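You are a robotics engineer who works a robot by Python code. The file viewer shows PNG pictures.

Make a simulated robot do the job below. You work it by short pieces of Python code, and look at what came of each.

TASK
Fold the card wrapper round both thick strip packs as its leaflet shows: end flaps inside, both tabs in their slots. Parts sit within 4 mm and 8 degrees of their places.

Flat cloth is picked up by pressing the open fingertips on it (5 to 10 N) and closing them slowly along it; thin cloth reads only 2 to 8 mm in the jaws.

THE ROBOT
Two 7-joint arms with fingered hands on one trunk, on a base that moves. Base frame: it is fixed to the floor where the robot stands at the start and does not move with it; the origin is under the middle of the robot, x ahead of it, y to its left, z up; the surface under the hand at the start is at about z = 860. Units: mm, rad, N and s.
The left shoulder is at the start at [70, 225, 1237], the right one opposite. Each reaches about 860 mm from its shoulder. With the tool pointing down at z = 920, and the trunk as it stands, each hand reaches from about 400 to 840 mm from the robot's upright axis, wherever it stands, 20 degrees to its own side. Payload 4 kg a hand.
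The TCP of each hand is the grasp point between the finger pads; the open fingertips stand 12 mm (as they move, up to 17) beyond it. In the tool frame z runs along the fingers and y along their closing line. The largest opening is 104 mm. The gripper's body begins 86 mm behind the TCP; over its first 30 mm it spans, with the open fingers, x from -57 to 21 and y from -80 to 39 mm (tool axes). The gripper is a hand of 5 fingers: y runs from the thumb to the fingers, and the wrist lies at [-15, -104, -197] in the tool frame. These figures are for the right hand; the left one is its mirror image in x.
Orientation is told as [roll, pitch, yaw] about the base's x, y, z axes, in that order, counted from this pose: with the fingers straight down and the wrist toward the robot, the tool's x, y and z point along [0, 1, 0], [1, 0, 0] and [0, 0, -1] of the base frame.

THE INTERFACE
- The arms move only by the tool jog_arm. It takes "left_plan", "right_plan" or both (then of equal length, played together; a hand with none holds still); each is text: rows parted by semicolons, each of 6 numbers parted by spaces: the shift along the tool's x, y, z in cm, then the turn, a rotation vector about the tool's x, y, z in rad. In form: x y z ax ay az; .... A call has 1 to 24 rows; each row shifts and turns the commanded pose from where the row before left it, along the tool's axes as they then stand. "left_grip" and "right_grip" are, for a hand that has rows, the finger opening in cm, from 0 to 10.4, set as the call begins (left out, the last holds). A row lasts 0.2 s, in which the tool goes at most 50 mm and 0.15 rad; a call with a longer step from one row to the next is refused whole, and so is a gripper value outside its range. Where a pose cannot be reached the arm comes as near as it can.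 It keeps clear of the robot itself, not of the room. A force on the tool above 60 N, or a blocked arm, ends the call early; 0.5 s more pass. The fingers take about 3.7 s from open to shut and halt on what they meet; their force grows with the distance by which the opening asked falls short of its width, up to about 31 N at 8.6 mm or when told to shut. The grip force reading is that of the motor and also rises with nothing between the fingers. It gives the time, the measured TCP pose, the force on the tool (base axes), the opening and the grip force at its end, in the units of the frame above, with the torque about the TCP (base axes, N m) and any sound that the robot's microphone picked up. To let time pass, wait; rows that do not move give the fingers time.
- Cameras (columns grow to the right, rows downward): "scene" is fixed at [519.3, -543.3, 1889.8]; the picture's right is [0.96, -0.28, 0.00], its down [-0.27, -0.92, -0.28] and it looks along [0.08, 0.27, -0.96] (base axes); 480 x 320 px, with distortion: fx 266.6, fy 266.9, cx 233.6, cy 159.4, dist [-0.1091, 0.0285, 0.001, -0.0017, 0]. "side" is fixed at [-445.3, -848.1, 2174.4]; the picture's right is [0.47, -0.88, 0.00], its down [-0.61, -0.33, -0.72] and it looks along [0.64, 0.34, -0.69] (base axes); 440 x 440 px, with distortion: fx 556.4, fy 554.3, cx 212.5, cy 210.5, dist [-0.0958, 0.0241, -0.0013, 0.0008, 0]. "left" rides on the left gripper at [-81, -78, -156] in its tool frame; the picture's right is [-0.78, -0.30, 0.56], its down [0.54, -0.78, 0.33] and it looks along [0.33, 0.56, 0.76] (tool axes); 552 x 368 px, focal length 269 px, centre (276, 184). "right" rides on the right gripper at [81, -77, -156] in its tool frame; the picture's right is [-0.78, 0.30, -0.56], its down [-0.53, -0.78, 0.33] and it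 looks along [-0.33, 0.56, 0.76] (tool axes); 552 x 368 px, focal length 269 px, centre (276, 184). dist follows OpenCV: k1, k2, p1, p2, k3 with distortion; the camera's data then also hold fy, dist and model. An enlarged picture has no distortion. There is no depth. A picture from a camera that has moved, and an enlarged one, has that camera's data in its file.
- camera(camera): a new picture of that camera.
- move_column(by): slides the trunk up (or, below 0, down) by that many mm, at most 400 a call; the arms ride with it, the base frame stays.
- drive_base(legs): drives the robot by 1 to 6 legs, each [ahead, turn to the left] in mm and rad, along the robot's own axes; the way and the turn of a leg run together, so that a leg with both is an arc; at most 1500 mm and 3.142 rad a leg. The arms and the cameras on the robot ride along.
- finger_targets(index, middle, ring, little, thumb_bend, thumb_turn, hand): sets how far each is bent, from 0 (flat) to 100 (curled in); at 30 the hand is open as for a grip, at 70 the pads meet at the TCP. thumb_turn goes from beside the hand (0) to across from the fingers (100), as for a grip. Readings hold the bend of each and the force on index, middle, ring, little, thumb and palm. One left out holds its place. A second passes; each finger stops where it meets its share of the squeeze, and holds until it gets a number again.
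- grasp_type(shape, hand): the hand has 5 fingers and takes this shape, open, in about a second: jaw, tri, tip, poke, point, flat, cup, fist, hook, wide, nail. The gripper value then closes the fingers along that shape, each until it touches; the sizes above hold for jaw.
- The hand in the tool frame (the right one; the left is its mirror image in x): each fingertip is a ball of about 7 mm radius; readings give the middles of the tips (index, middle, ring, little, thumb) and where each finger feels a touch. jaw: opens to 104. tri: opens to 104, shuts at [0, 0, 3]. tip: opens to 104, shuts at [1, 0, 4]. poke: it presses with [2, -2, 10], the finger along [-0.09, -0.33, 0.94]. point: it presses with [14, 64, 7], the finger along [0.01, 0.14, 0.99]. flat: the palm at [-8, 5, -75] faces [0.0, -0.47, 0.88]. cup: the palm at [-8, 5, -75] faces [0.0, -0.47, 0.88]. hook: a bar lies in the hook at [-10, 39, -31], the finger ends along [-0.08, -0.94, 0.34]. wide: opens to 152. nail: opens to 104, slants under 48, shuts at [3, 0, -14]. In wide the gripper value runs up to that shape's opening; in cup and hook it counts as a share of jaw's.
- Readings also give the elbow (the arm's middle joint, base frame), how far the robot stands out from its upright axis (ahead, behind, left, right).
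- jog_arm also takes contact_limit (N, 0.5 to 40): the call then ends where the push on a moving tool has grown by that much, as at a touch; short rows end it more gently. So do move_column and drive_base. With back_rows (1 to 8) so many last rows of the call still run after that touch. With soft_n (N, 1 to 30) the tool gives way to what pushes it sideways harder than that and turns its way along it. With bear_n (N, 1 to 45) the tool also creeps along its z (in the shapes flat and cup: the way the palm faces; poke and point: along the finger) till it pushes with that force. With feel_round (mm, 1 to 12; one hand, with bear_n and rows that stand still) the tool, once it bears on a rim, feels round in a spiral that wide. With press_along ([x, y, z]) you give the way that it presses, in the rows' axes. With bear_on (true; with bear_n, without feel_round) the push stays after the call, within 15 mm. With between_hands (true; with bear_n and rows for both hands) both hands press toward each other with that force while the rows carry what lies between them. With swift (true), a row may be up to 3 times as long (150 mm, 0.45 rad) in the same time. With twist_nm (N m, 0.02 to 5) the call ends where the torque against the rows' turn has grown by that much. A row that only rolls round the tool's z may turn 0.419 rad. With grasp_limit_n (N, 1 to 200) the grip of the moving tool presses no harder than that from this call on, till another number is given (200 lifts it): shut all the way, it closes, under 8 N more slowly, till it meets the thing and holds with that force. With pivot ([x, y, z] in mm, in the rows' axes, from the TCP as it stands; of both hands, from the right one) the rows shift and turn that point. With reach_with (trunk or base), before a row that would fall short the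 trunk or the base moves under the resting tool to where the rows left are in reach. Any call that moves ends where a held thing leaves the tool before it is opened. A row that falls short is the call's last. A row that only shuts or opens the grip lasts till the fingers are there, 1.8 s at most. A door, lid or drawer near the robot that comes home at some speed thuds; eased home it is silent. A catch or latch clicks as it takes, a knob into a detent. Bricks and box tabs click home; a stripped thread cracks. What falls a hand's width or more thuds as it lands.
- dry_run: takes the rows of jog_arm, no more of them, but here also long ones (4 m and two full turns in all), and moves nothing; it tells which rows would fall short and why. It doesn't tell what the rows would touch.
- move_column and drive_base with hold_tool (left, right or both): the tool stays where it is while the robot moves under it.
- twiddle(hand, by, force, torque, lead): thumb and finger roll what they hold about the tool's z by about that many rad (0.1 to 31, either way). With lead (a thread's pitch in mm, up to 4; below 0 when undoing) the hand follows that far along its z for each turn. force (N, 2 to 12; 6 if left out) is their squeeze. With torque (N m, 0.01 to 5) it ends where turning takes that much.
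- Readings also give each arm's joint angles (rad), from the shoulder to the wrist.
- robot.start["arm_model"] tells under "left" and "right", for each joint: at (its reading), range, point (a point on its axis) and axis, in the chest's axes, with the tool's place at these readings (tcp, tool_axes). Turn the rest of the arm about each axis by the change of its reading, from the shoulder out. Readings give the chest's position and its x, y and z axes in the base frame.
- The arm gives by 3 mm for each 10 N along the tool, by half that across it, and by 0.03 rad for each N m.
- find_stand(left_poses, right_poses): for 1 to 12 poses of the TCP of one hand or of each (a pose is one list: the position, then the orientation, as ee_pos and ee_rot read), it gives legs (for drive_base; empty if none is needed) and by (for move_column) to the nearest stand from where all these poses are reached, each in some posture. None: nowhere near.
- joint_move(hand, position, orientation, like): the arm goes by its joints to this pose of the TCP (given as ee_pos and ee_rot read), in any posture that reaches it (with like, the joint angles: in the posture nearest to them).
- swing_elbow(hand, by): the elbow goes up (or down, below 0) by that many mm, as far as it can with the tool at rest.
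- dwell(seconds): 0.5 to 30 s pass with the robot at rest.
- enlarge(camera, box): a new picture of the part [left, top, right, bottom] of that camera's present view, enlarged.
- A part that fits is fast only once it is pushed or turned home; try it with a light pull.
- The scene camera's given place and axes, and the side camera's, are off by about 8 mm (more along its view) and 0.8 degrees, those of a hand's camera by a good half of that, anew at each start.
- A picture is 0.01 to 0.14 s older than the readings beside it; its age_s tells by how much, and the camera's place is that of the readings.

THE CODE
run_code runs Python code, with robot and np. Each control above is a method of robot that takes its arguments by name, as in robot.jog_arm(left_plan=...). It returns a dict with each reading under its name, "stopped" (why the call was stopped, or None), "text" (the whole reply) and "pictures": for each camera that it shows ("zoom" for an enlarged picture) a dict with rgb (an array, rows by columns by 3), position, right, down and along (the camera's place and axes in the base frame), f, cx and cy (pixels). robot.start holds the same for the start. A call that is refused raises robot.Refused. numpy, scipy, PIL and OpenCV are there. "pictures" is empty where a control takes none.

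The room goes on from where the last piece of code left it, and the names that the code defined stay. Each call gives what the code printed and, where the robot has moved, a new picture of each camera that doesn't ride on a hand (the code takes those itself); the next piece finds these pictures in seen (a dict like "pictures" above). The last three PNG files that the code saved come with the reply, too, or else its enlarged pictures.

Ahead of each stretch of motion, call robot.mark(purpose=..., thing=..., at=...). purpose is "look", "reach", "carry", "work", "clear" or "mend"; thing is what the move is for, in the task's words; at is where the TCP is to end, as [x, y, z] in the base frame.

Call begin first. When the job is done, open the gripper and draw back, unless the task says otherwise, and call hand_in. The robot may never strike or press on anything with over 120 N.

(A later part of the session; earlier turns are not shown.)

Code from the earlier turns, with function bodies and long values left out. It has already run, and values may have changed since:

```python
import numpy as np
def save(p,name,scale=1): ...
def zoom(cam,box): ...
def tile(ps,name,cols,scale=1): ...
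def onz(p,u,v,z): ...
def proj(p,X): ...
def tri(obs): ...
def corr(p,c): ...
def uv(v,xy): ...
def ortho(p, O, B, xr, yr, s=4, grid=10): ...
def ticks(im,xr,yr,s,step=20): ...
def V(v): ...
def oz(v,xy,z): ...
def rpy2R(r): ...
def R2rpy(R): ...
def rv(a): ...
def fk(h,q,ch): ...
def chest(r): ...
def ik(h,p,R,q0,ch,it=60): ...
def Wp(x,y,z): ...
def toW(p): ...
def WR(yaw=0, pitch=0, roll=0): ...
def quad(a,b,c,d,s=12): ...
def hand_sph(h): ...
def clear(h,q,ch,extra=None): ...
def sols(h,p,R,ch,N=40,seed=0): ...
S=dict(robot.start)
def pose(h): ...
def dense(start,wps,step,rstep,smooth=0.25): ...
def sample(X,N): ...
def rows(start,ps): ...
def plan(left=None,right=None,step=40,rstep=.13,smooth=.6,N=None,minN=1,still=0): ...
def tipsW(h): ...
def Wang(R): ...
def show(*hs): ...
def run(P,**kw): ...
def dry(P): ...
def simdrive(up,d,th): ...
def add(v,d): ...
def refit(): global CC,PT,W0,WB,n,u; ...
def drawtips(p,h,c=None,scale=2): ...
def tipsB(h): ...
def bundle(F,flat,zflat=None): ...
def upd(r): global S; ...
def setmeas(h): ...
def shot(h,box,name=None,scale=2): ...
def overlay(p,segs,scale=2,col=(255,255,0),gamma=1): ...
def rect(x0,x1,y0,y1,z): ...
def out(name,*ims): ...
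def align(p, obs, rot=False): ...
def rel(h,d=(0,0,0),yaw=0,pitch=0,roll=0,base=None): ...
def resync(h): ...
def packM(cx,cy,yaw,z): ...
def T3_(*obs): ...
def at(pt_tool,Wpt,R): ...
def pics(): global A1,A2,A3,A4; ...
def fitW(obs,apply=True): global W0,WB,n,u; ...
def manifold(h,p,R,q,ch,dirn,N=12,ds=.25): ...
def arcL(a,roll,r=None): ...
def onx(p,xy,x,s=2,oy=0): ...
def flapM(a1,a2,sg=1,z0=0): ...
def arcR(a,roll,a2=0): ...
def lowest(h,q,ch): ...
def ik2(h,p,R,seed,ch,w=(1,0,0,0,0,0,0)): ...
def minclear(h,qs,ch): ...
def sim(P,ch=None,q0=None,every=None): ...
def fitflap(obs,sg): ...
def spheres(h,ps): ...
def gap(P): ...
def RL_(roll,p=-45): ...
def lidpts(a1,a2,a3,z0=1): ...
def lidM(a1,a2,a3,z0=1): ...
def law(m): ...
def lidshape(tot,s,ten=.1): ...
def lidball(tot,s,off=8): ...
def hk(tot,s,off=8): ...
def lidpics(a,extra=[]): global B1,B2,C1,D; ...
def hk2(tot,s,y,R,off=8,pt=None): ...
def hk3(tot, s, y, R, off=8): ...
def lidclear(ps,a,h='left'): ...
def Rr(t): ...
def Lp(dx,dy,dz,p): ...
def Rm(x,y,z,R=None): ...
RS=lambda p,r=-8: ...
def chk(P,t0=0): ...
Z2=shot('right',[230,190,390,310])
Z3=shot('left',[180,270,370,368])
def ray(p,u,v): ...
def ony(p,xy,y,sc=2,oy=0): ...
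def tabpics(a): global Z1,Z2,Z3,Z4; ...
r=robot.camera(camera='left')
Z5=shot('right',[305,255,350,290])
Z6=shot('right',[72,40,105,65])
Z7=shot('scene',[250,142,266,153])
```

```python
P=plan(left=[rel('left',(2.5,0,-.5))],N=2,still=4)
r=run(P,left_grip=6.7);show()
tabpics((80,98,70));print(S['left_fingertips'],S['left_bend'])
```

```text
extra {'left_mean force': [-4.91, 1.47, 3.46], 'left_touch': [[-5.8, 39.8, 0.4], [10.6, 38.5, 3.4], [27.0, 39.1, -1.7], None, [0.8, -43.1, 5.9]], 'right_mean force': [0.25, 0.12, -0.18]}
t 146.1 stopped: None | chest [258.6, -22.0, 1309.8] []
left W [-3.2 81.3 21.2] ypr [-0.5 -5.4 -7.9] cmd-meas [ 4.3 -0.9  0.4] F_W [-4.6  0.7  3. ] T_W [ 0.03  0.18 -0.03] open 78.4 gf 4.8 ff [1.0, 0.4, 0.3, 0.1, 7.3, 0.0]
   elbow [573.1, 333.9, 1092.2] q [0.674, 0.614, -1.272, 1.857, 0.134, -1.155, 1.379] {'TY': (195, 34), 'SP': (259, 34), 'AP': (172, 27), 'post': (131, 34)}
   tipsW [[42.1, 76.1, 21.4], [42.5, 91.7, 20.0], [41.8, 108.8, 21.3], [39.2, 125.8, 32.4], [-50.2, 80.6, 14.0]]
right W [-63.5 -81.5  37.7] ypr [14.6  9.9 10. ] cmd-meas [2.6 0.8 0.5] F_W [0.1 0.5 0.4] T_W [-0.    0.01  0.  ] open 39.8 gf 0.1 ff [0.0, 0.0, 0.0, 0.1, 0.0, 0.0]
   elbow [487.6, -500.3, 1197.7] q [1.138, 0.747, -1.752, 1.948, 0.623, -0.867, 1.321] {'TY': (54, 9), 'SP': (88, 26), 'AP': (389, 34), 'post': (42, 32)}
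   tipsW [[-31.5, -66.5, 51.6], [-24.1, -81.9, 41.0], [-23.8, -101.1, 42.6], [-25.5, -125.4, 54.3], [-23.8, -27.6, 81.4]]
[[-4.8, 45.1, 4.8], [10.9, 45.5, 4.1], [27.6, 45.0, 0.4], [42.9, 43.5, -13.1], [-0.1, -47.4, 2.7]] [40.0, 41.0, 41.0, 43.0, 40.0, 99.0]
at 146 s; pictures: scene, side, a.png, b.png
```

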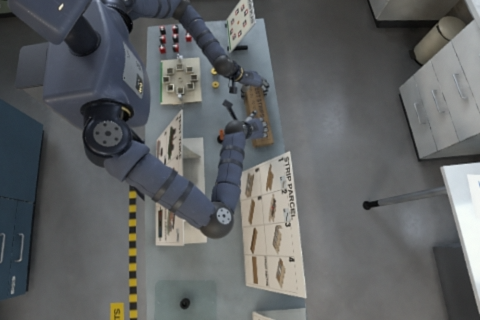

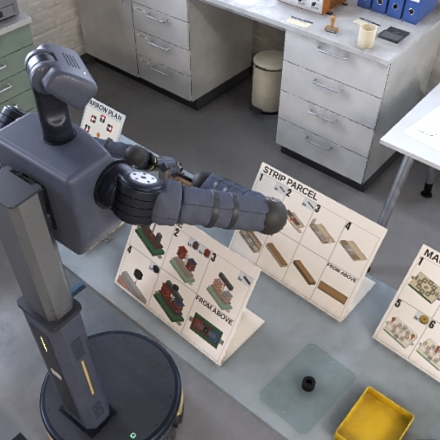

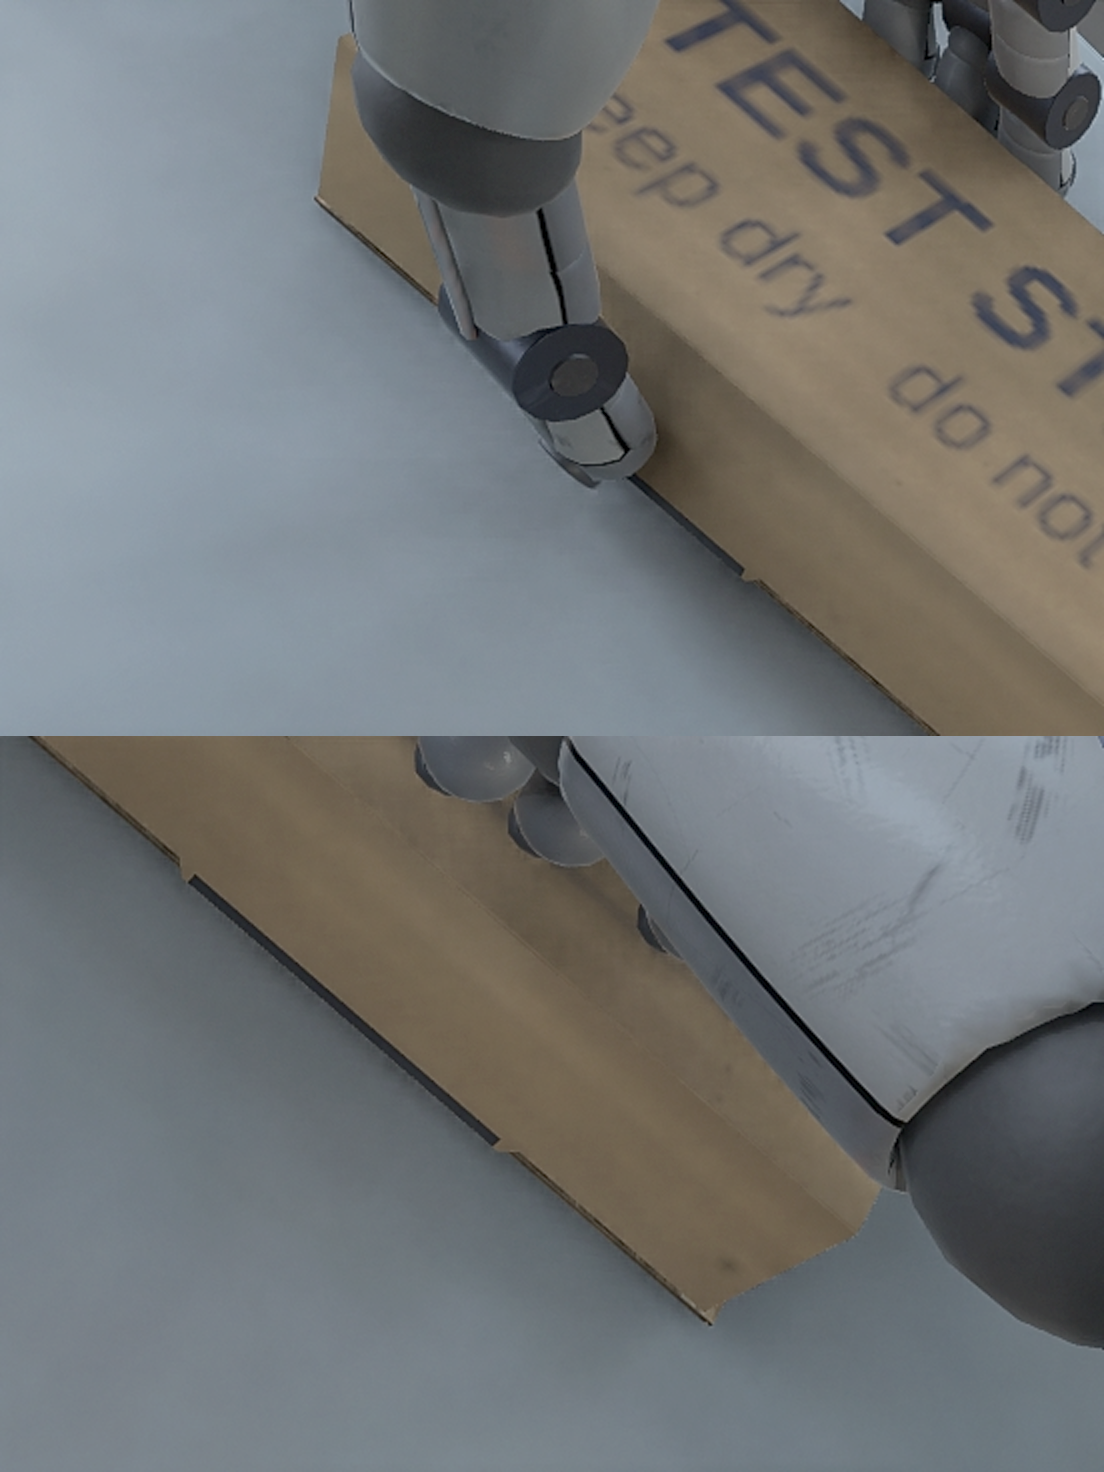

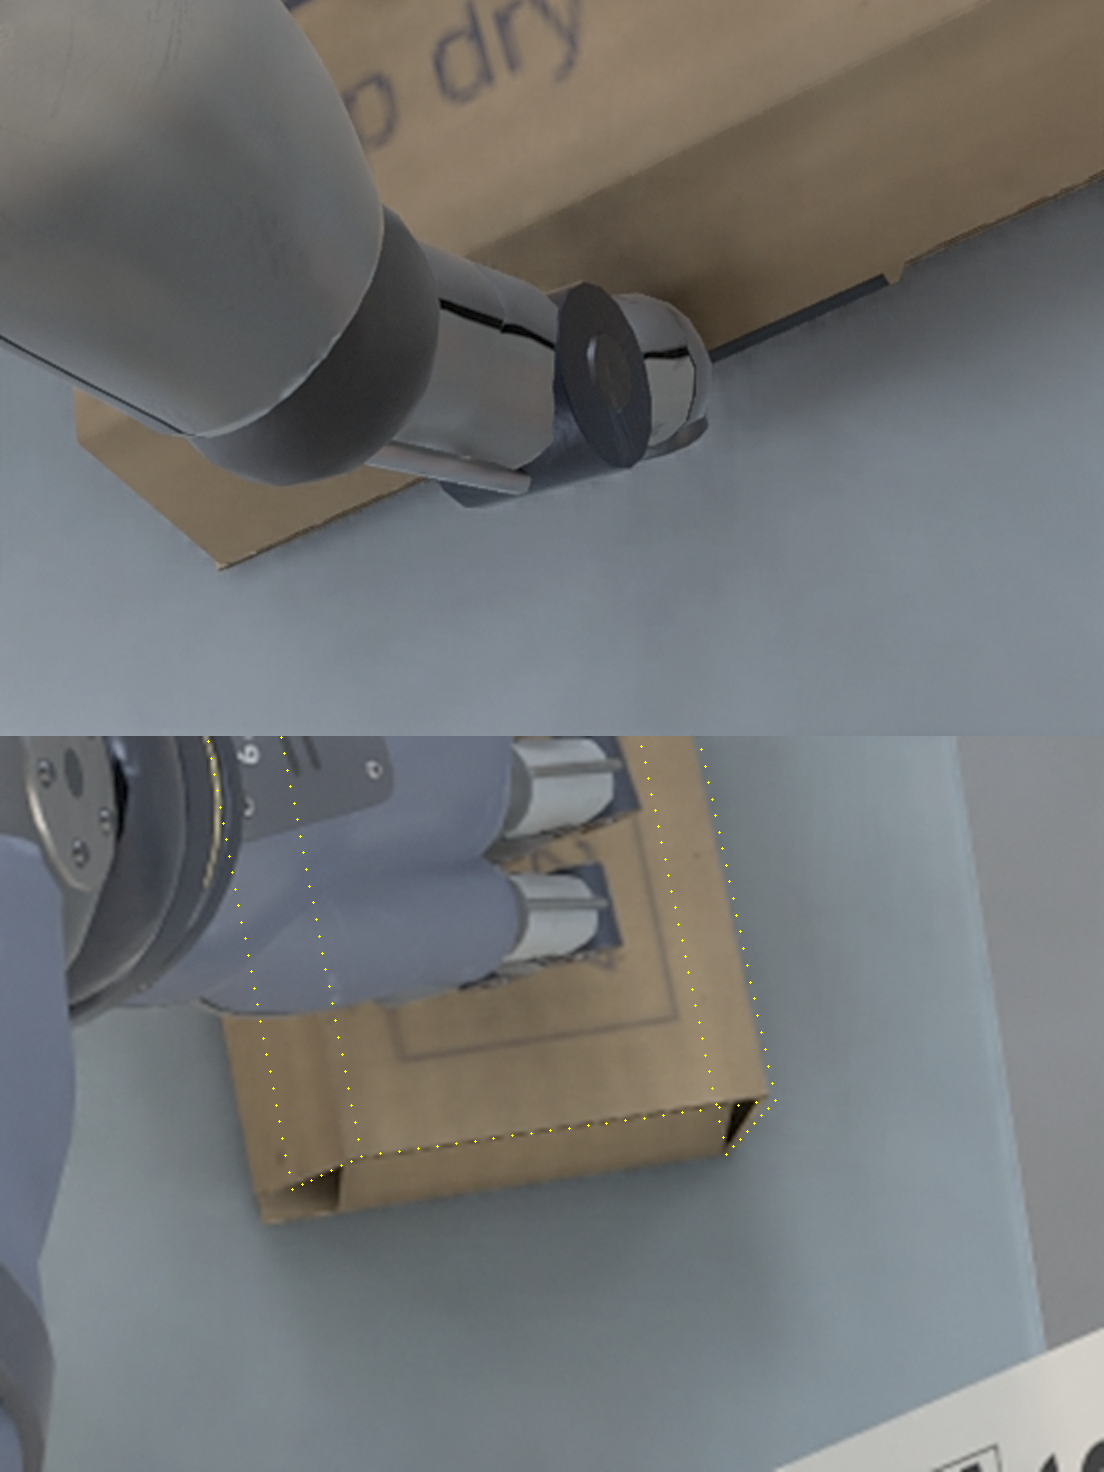

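```python
r=upd(robot.finger_targets(index=43,middle=44,ring=44,thumb_bend=49,hand='left'));show()
tabpics((85,93,70));print(S['left_fingertips'],S['left_bend'])
```

```text
extra {'left_mean force': [-1.7, 0.75, 2.17], 'left_touch': [[-6.4, 38.7, 0.6], [10.4, 37.6, 2.6], None, None, [-0.3, -40.1, 5.2]], 'right_mean force': [-0.34, 0.12, 0.06]}
t 147.4 stopped: None | chest [258.5, -22.0, 1309.8] []
left W [-2.1 81.6 21.5] ypr [-0.7 -5.5 -7.8] cmd-meas [ 3.1 -1.1  0.1] F_W [-3.4  1.   1.1] T_W [ 0.01  0.1  -0.05] open 74.8 gf 5.5 ff [2.2, 0.9, 0.2, 0.2, 7.2, 0.1]
   elbow [573.1, 333.9, 1092.2] q [0.675, 0.616, -1.272, 1.854, 0.136, -1.15, 1.375] {'TY': (196, 34), 'SP': (260, 34), 'AP': (171, 27), 'post': (131, 34)}
   tipsW [[42.4, 75.9, 24.7], [43.7, 91.8, 20.4], [43.0, 108.2, 21.5], [40.5, 125.9, 32.9], [-46.3, 80.0, 14.1]]
right W [-63.5 -81.5  37.7] ypr [14.6  9.9 10. ] cmd-meas [2.6 0.8 0.5] F_W [-0.6 -0.5 -0.1] T_W [ 0.01 -0.02 -0.02] open 39.8 gf 0.1 ff [0.1, 0.1, 0.1, 0.0, 0.0, 0.0]
   elbow [487.6, -500.3, 1197.7] q [1.138, 0.747, -1.752, 1.948, 0.623, -0.867, 1.321] {'TY': (54, 9), 'SP': (88, 26), 'AP': (389, 34), 'post': (42, 32)}
   tipsW [[-31.5, -66.5, 51.6], [-24.1, -81.9, 41.0], [-23.8, -101.1, 42.6], [-25.5, -125.4, 54.3], [-23.8, -27.6, 81.4]]
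[[-5.5, 44.6, 1.9], [10.9, 45.5, 4.1], [26.9, 44.9, 0.7], [42.9, 43.5, -13.1], [-1.1, -44.7, 3.3]] [42.0, 41.0, 41.0, 43.0, 43.0, 99.0]
at 147 s; pictures: scene, side, a.png, b.png
```

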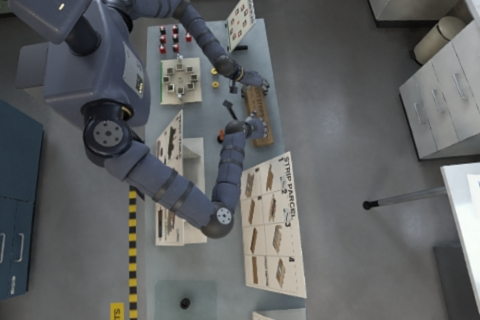

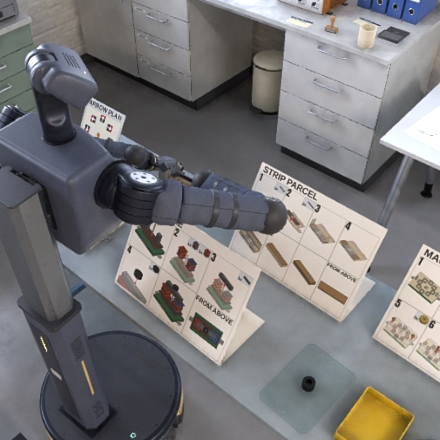

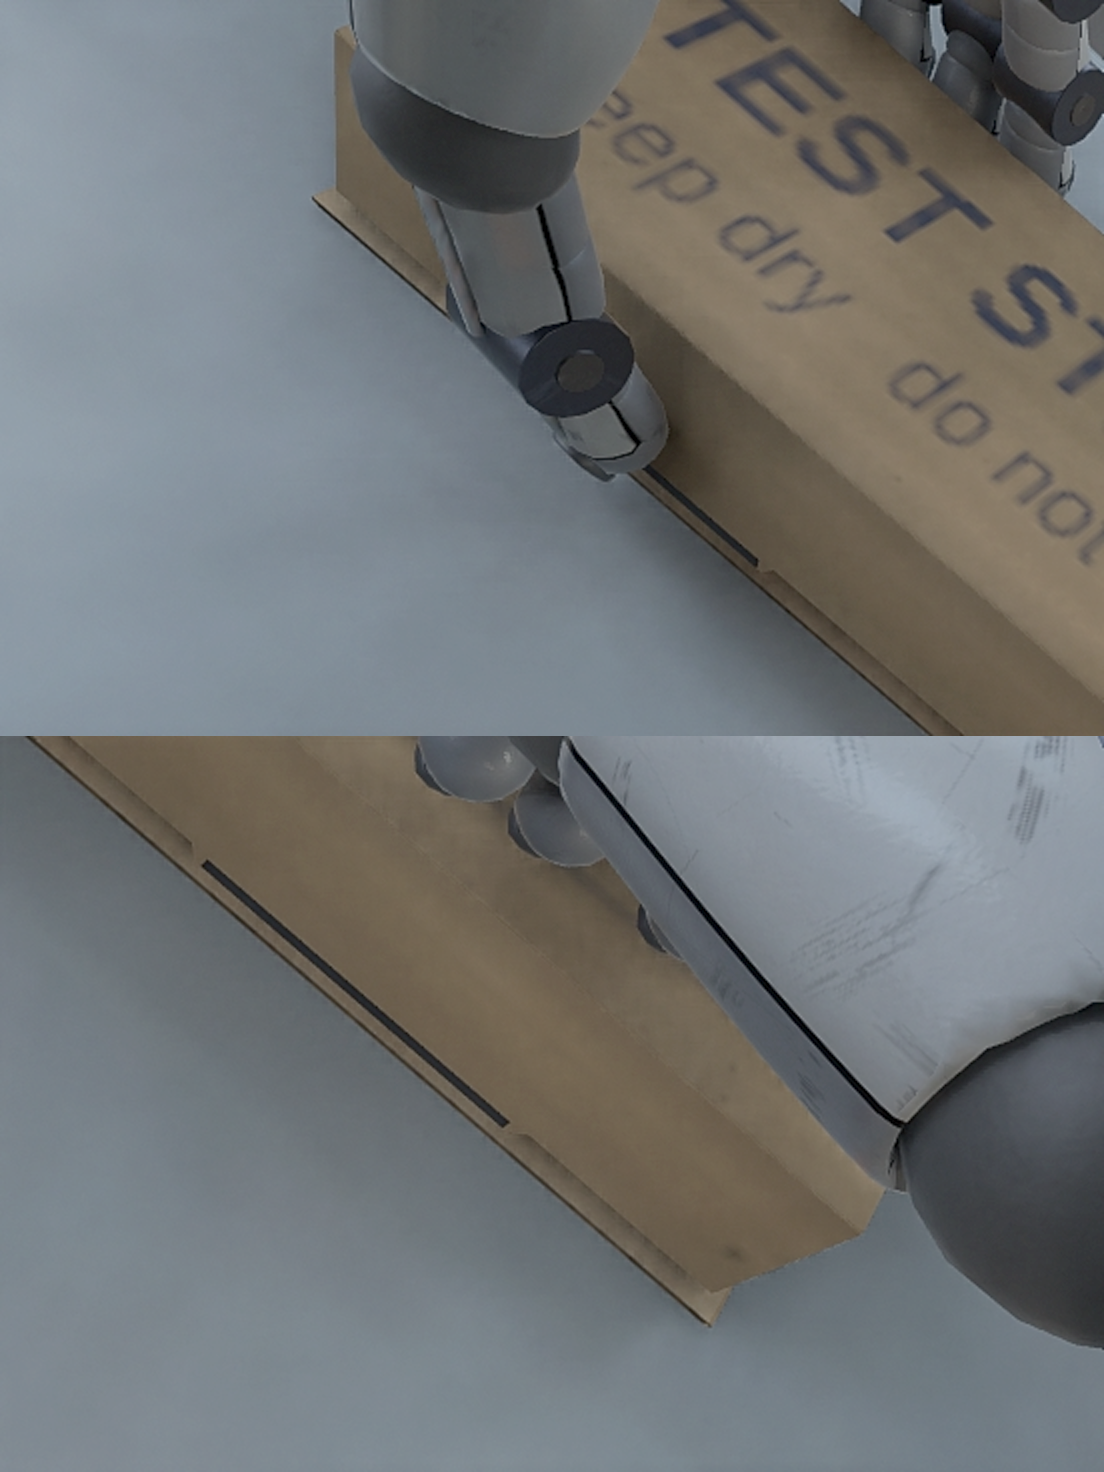

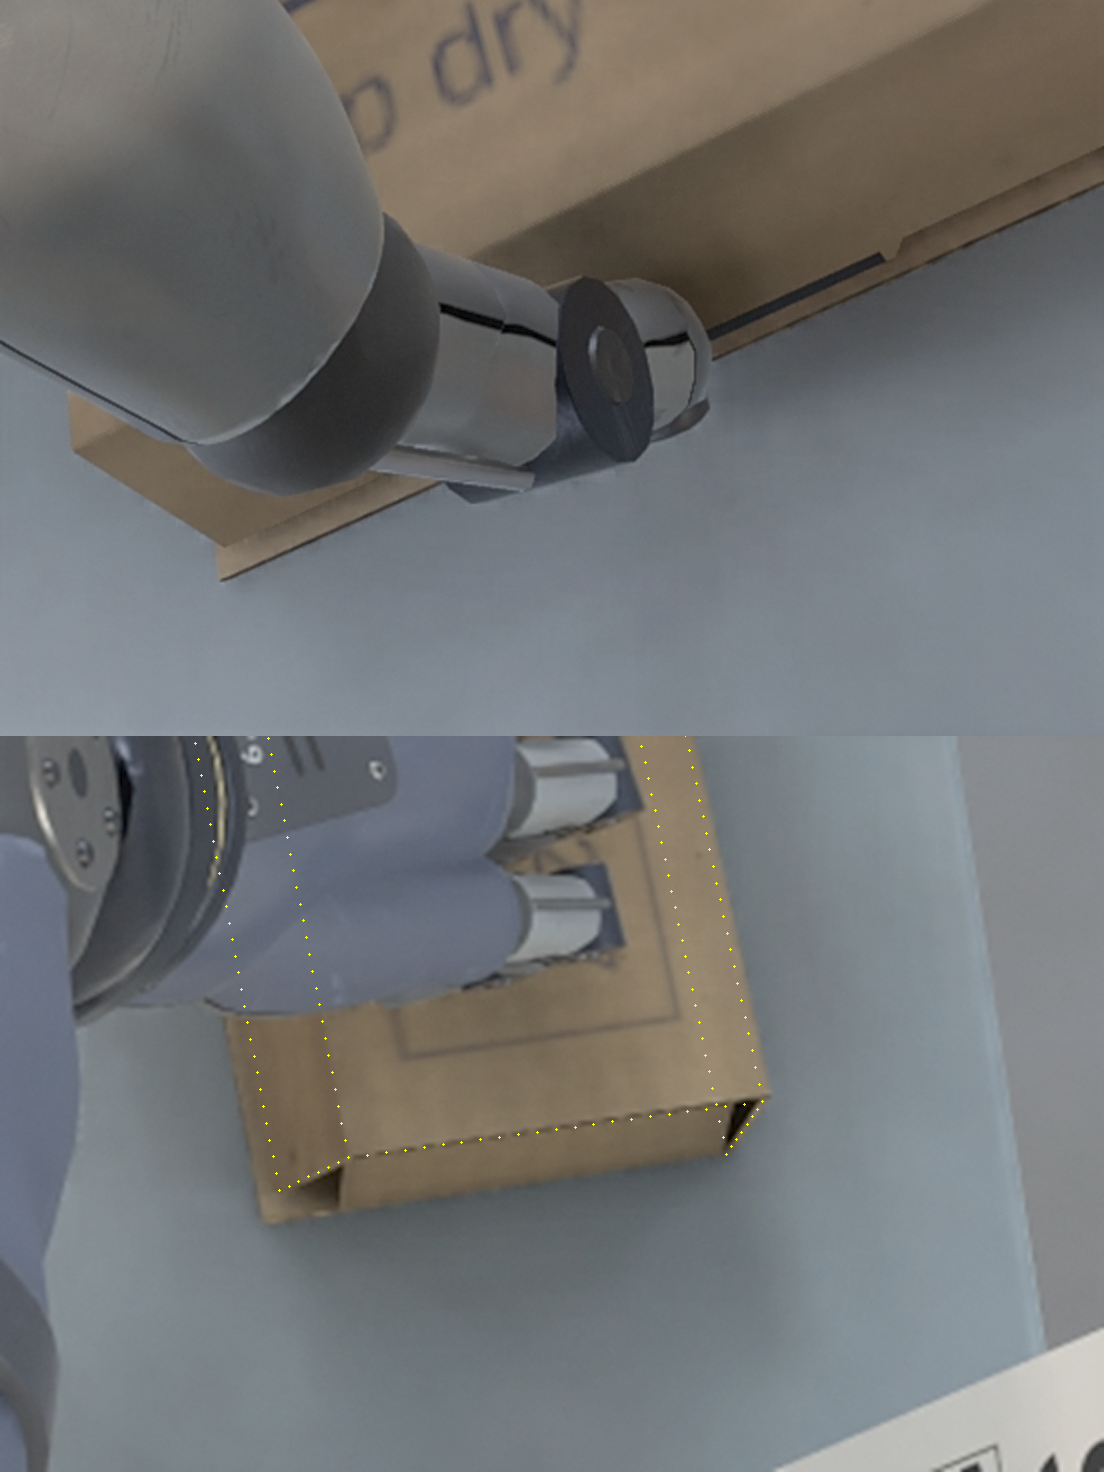

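```python
r=upd(robot.dwell(seconds=.8));show('left')
tabpics((83,95,70));print(S['left_fingertips'],S['left_bend'])
```

```text
extra {'left_mean force': [-3.18, 0.5, 1.62], 'left_touch': [None, [10.4, 38.6, 3.1], [28.1, 37.6, -1.0], None, [0.0, -41.2, 6.1]], 'right_mean force': [-0.18, -0.02, 0.01]}
t 148.2 stopped: None | chest [259.4, -22.1, 1309.8] []
left W [-2.5 80.7 21.1] ypr [-0.7 -5.5 -7.8] cmd-meas [ 3.6 -0.3  0.5] F_W [-2.3 -0.1  1.2] T_W [-0.02  0.23 -0.22] open 78.3 gf 8.8 ff [0.1, 3.9, 3.3, 0.0, 9.8, 0.0]
   elbow [570.1, 333.1, 1094.3] q [0.675, 0.614, -1.272, 1.854, 0.138, -1.15, 1.375] {'TY': (196, 34), 'SP': (259, 34), 'AP': (171, 18), 'post': (131, 34)}
   tipsW [[45.4, 74.2, 23.1], [40.7, 92.4, 20.5], [40.5, 108.8, 21.4], [40.0, 125.0, 32.4], [-46.8, 80.0, 13.6]]
[[-6.1, 47.9, 3.5], [12.2, 43.0, 3.2], [28.3, 42.9, 0.0], [42.9, 43.5, -13.1], [-0.3, -44.8, 3.2]] [39.0, 43.0, 43.0, 43.0, 43.0, 99.0]
at 148 s; pictures: scene, side, a.png, b.png
```

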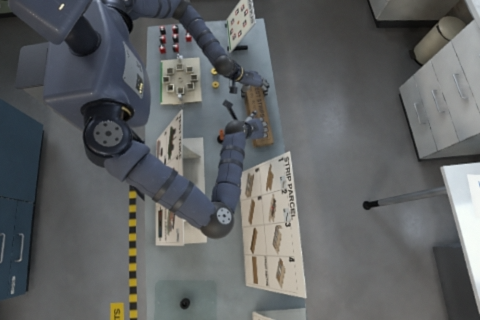

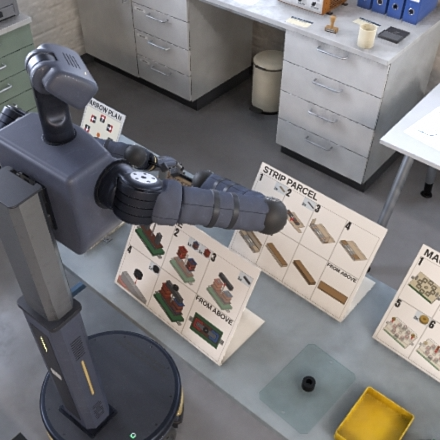

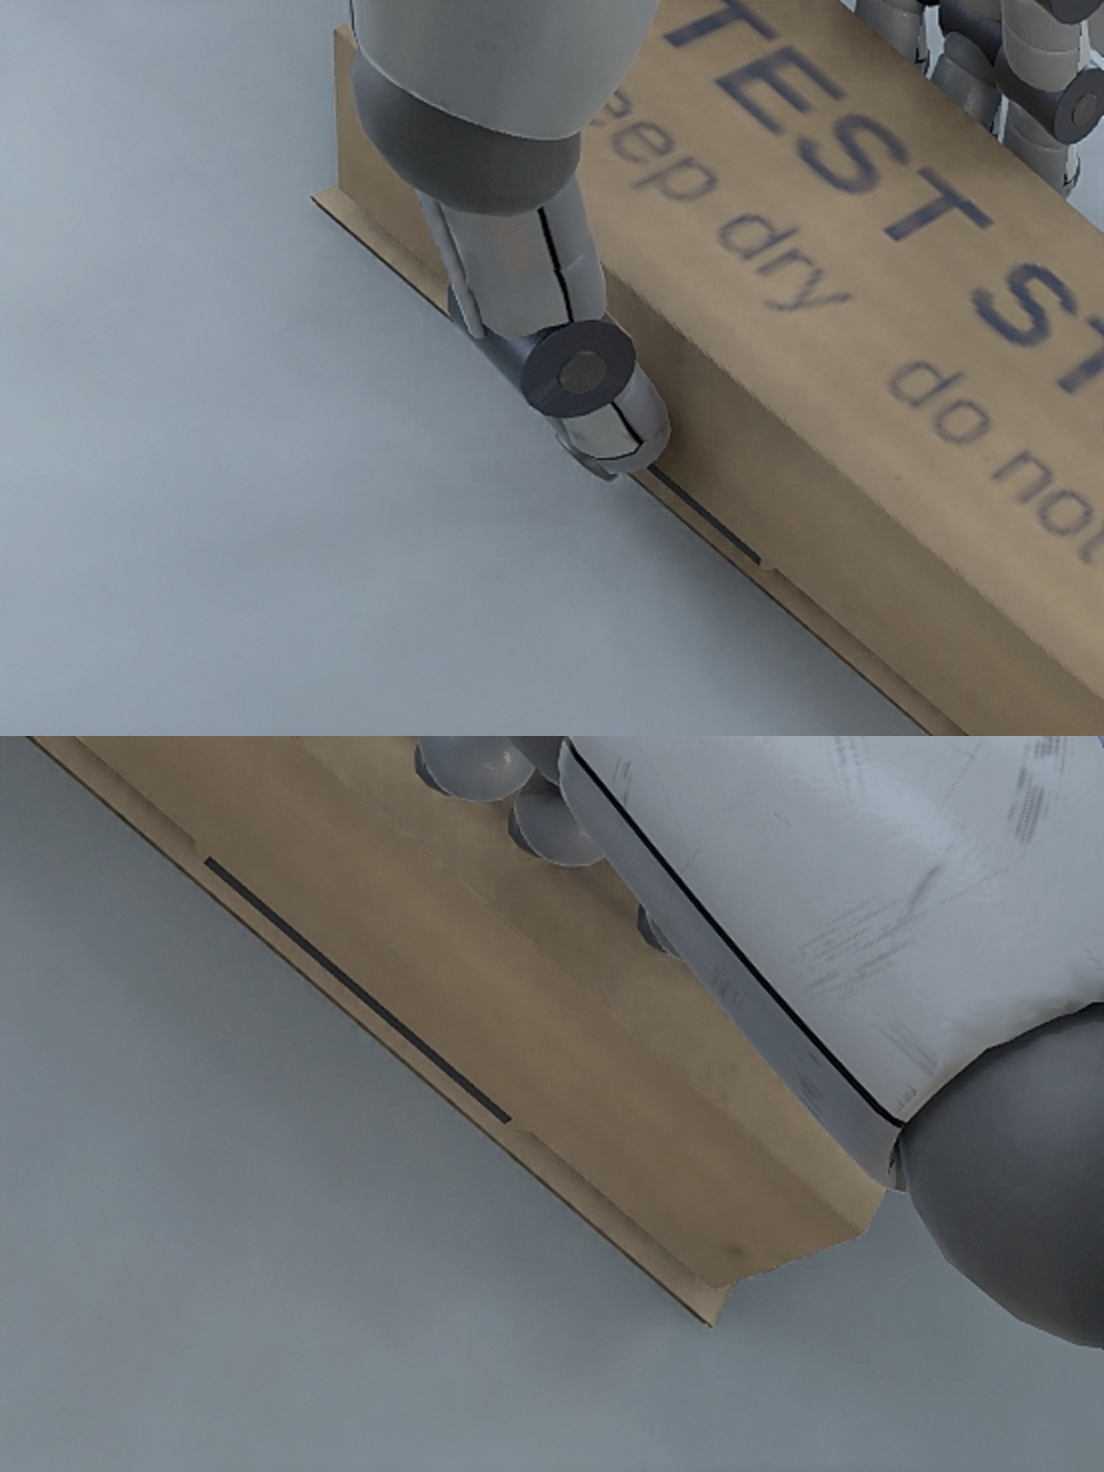

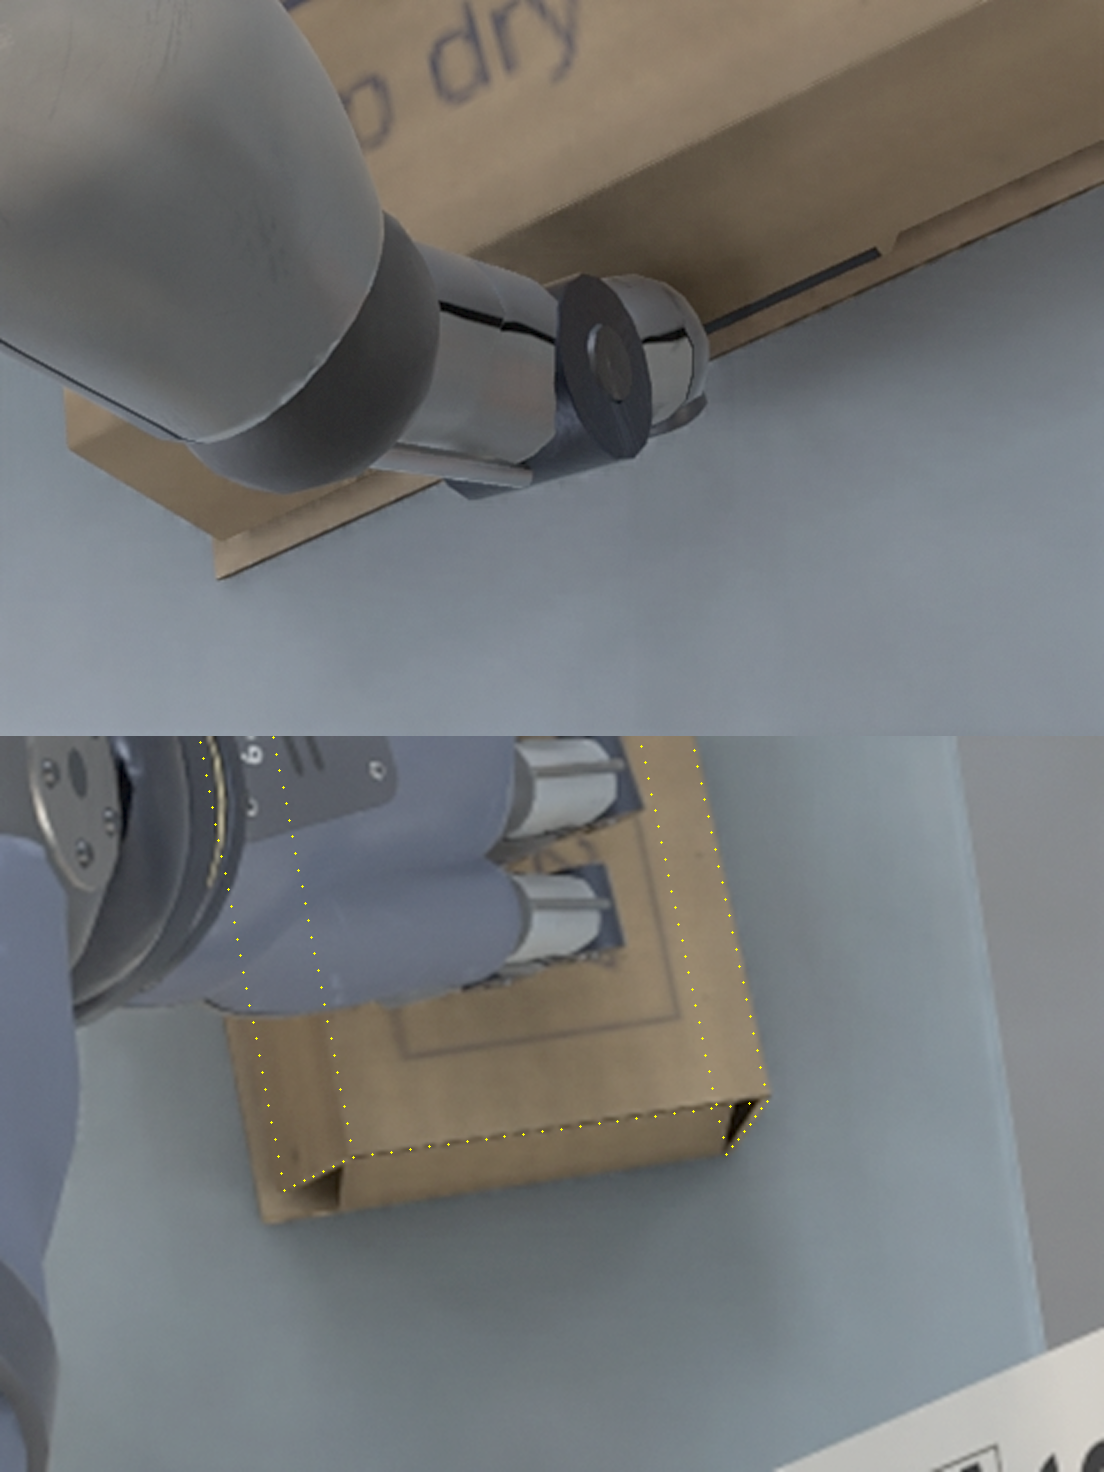

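```python
P=plan(left=[rel('left',(1,0,1),pitch=.8)],N=1)
r=run(P,grasp_limit_n=200);show('left')
r=upd(robot.finger_targets(thumb_bend=52,hand='left'));show()
tabpics((83,94,78));print(S['left_fingertips'],S['left_bend'])
```

```text
extra {'left_touch': [None, [10.9, 33.2, 2.5], [26.7, 35.2, 1.2], None, [-0.8, -41.1, 3.8]]}
t 149.0 stopped: None | chest [261.2, -21.3, 1309.7] []
left W [ 1.6 80.6 21.1] ypr [-0.4 -5.1 -7.8] cmd-meas [ 0.4 -0.2  1.5] F_W [1.1 0.3 0. ] T_W [-0.01  0.04 -0.18] open 73.4 gf 8.3 ff [0.0, 5.7, 3.0, 0.0, 7.7, 0.1]
   elbow [572.6, 332.2, 1094.0] q [0.682, 0.613, -1.267, 1.847, 0.152, -1.154, 1.37] {'TY': (202, 34), 'SP': (260, 34), 'AP': (167, 18), 'post': (136, 34)}
   tipsW [[43.8, 74.9, 21.5], [41.0, 90.8, 18.5], [41.6, 106.8, 18.6], [44.1, 125.1, 32.1], [-44.4, 79.4, 14.5]]
extra {'left_mean force': [-3.2, 1.09, 0.04], 'left_touch': [[-5.6, 37.2, 2.1], [11.0, 37.1, 2.5], [26.9, 37.1, 0.9], None, [0.3, -37.2, 4.3]], 'right_mean force': [0.15, 0.11, -0.06]}
t 150.3 stopped: None | chest [260.4, -20.8, 1310.2] []
left W [-1.2 81.2 21.5] ypr [-0.4 -5.1 -7.7] cmd-meas [ 3.2 -0.8  1.1] F_W [-3.7  1.7  0.5] T_W [ 0.   -0.07 -0.15] open 70.1 gf 6.8 ff [0.7, 2.6, 2.3, 0.1, 8.9, 0.0]
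   elbow [571.4, 330.7, 1093.9] q [0.679, 0.613, -1.269, 1.85, 0.148, -1.157, 1.372] {'TY': (200, 34), 'SP': (261, 34), 'AP': (169, 19), 'post': (135, 34)}
   tipsW [[42.2, 74.8, 21.8], [41.0, 91.2, 19.6], [40.9, 108.0, 21.3], [41.2, 125.7, 32.6], [-42.8, 79.6, 15.5]]
right W [-62.6 -82.   37.6] ypr [14.6  9.7 10.1] cmd-meas [1.7 1.3 0.6] F_W [ 0.3 -0.4  0. ] T_W [ 0.02  0.01 -0.01] open 39.8 gf 0.1 ff [0.0, 0.0, 0.0, 0.1, 0.0, 0.0]
   elbow [487.6, -500.3, 1197.7] q [1.138, 0.747, -1.752, 1.948, 0.623, -0.867, 1.321] {'TY': (55, 9), 'SP': (89, 26), 'AP': (387, 34), 'post': (44, 32)}
   tipsW [[-30.6, -67.0, 51.6], [-23.2, -82.5, 41.1], [-22.9, -101.7, 42.6], [-24.7, -125.9, 54.3], [-23.0, -28.2, 81.5]]
[[-6.1, 43.2, 4.4], [10.4, 41.9, 4.3], [26.9, 42.1, 0.4], [42.9, 43.5, -13.1], [-1.1, -42.0, 2.4]] [42.0, 43.0, 43.0, 43.0, 44.0, 99.0]
at 150 s; pictures: scene, side, a.png, b.png
```

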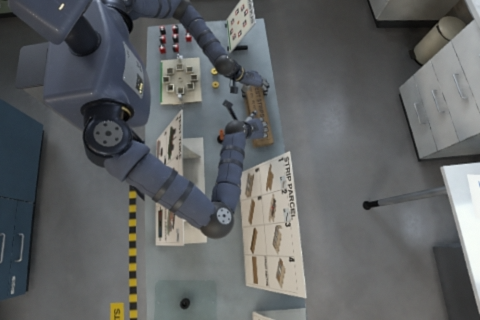

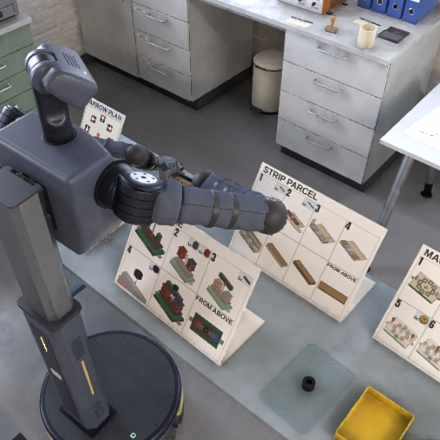

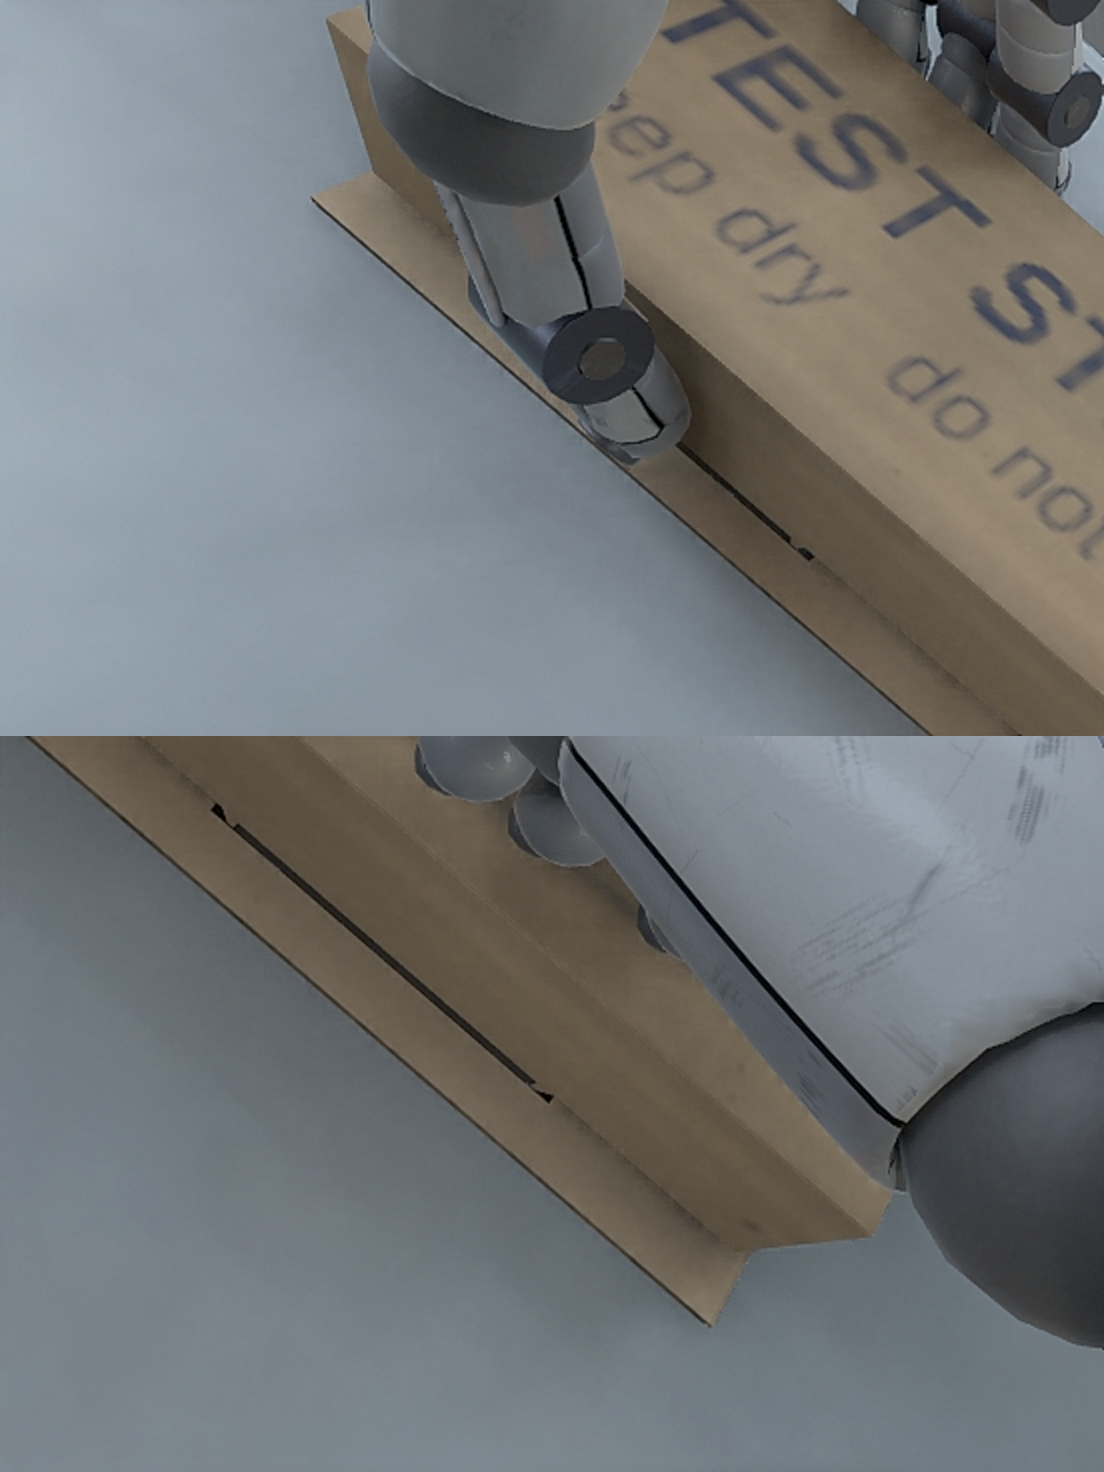

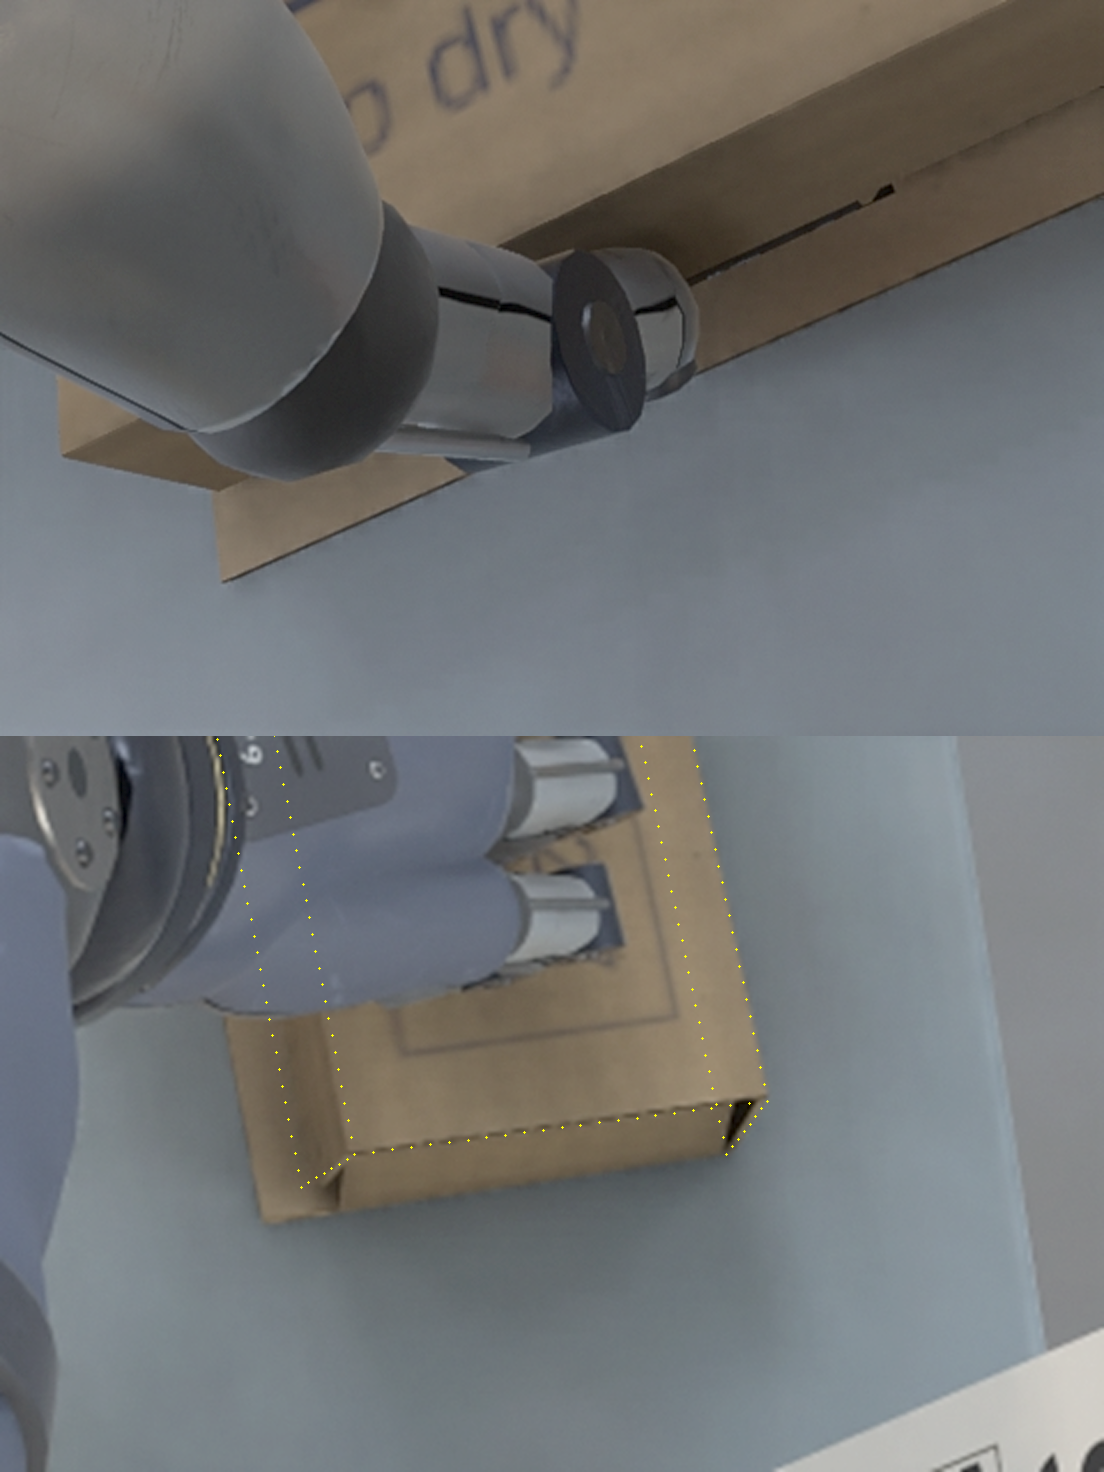

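```python
def box_at(h,Wxyz,w):
    p=shot(h,None);u,v=proj(p,np.array([Wp(*Wxyz)]))[0];return [int(u-w/2),int(v-w/3),int(u+w/2),int(v+w/3)]
def slotpics():
    global Y1,Y2,Y3,Y4
    Y1=shot('right',[236,188,284,220]);Y2=shot('right',[286,233,334,265]);Y3=shot('left',box_at('left',(-37,52,1),54));Y4=shot('scene',[250,142,266,153])
    out('a.png',overlay(Y1,[],2,gamma=.55),overlay(Y2,[],2,gamma=.55));out('b.png',overlay(Y3,[],2,gamma=.55),overlay(Y4,[],2.3,gamma=.6))
slotpics()
```

```text
at 150 s; pictures: a.png, b.png
```

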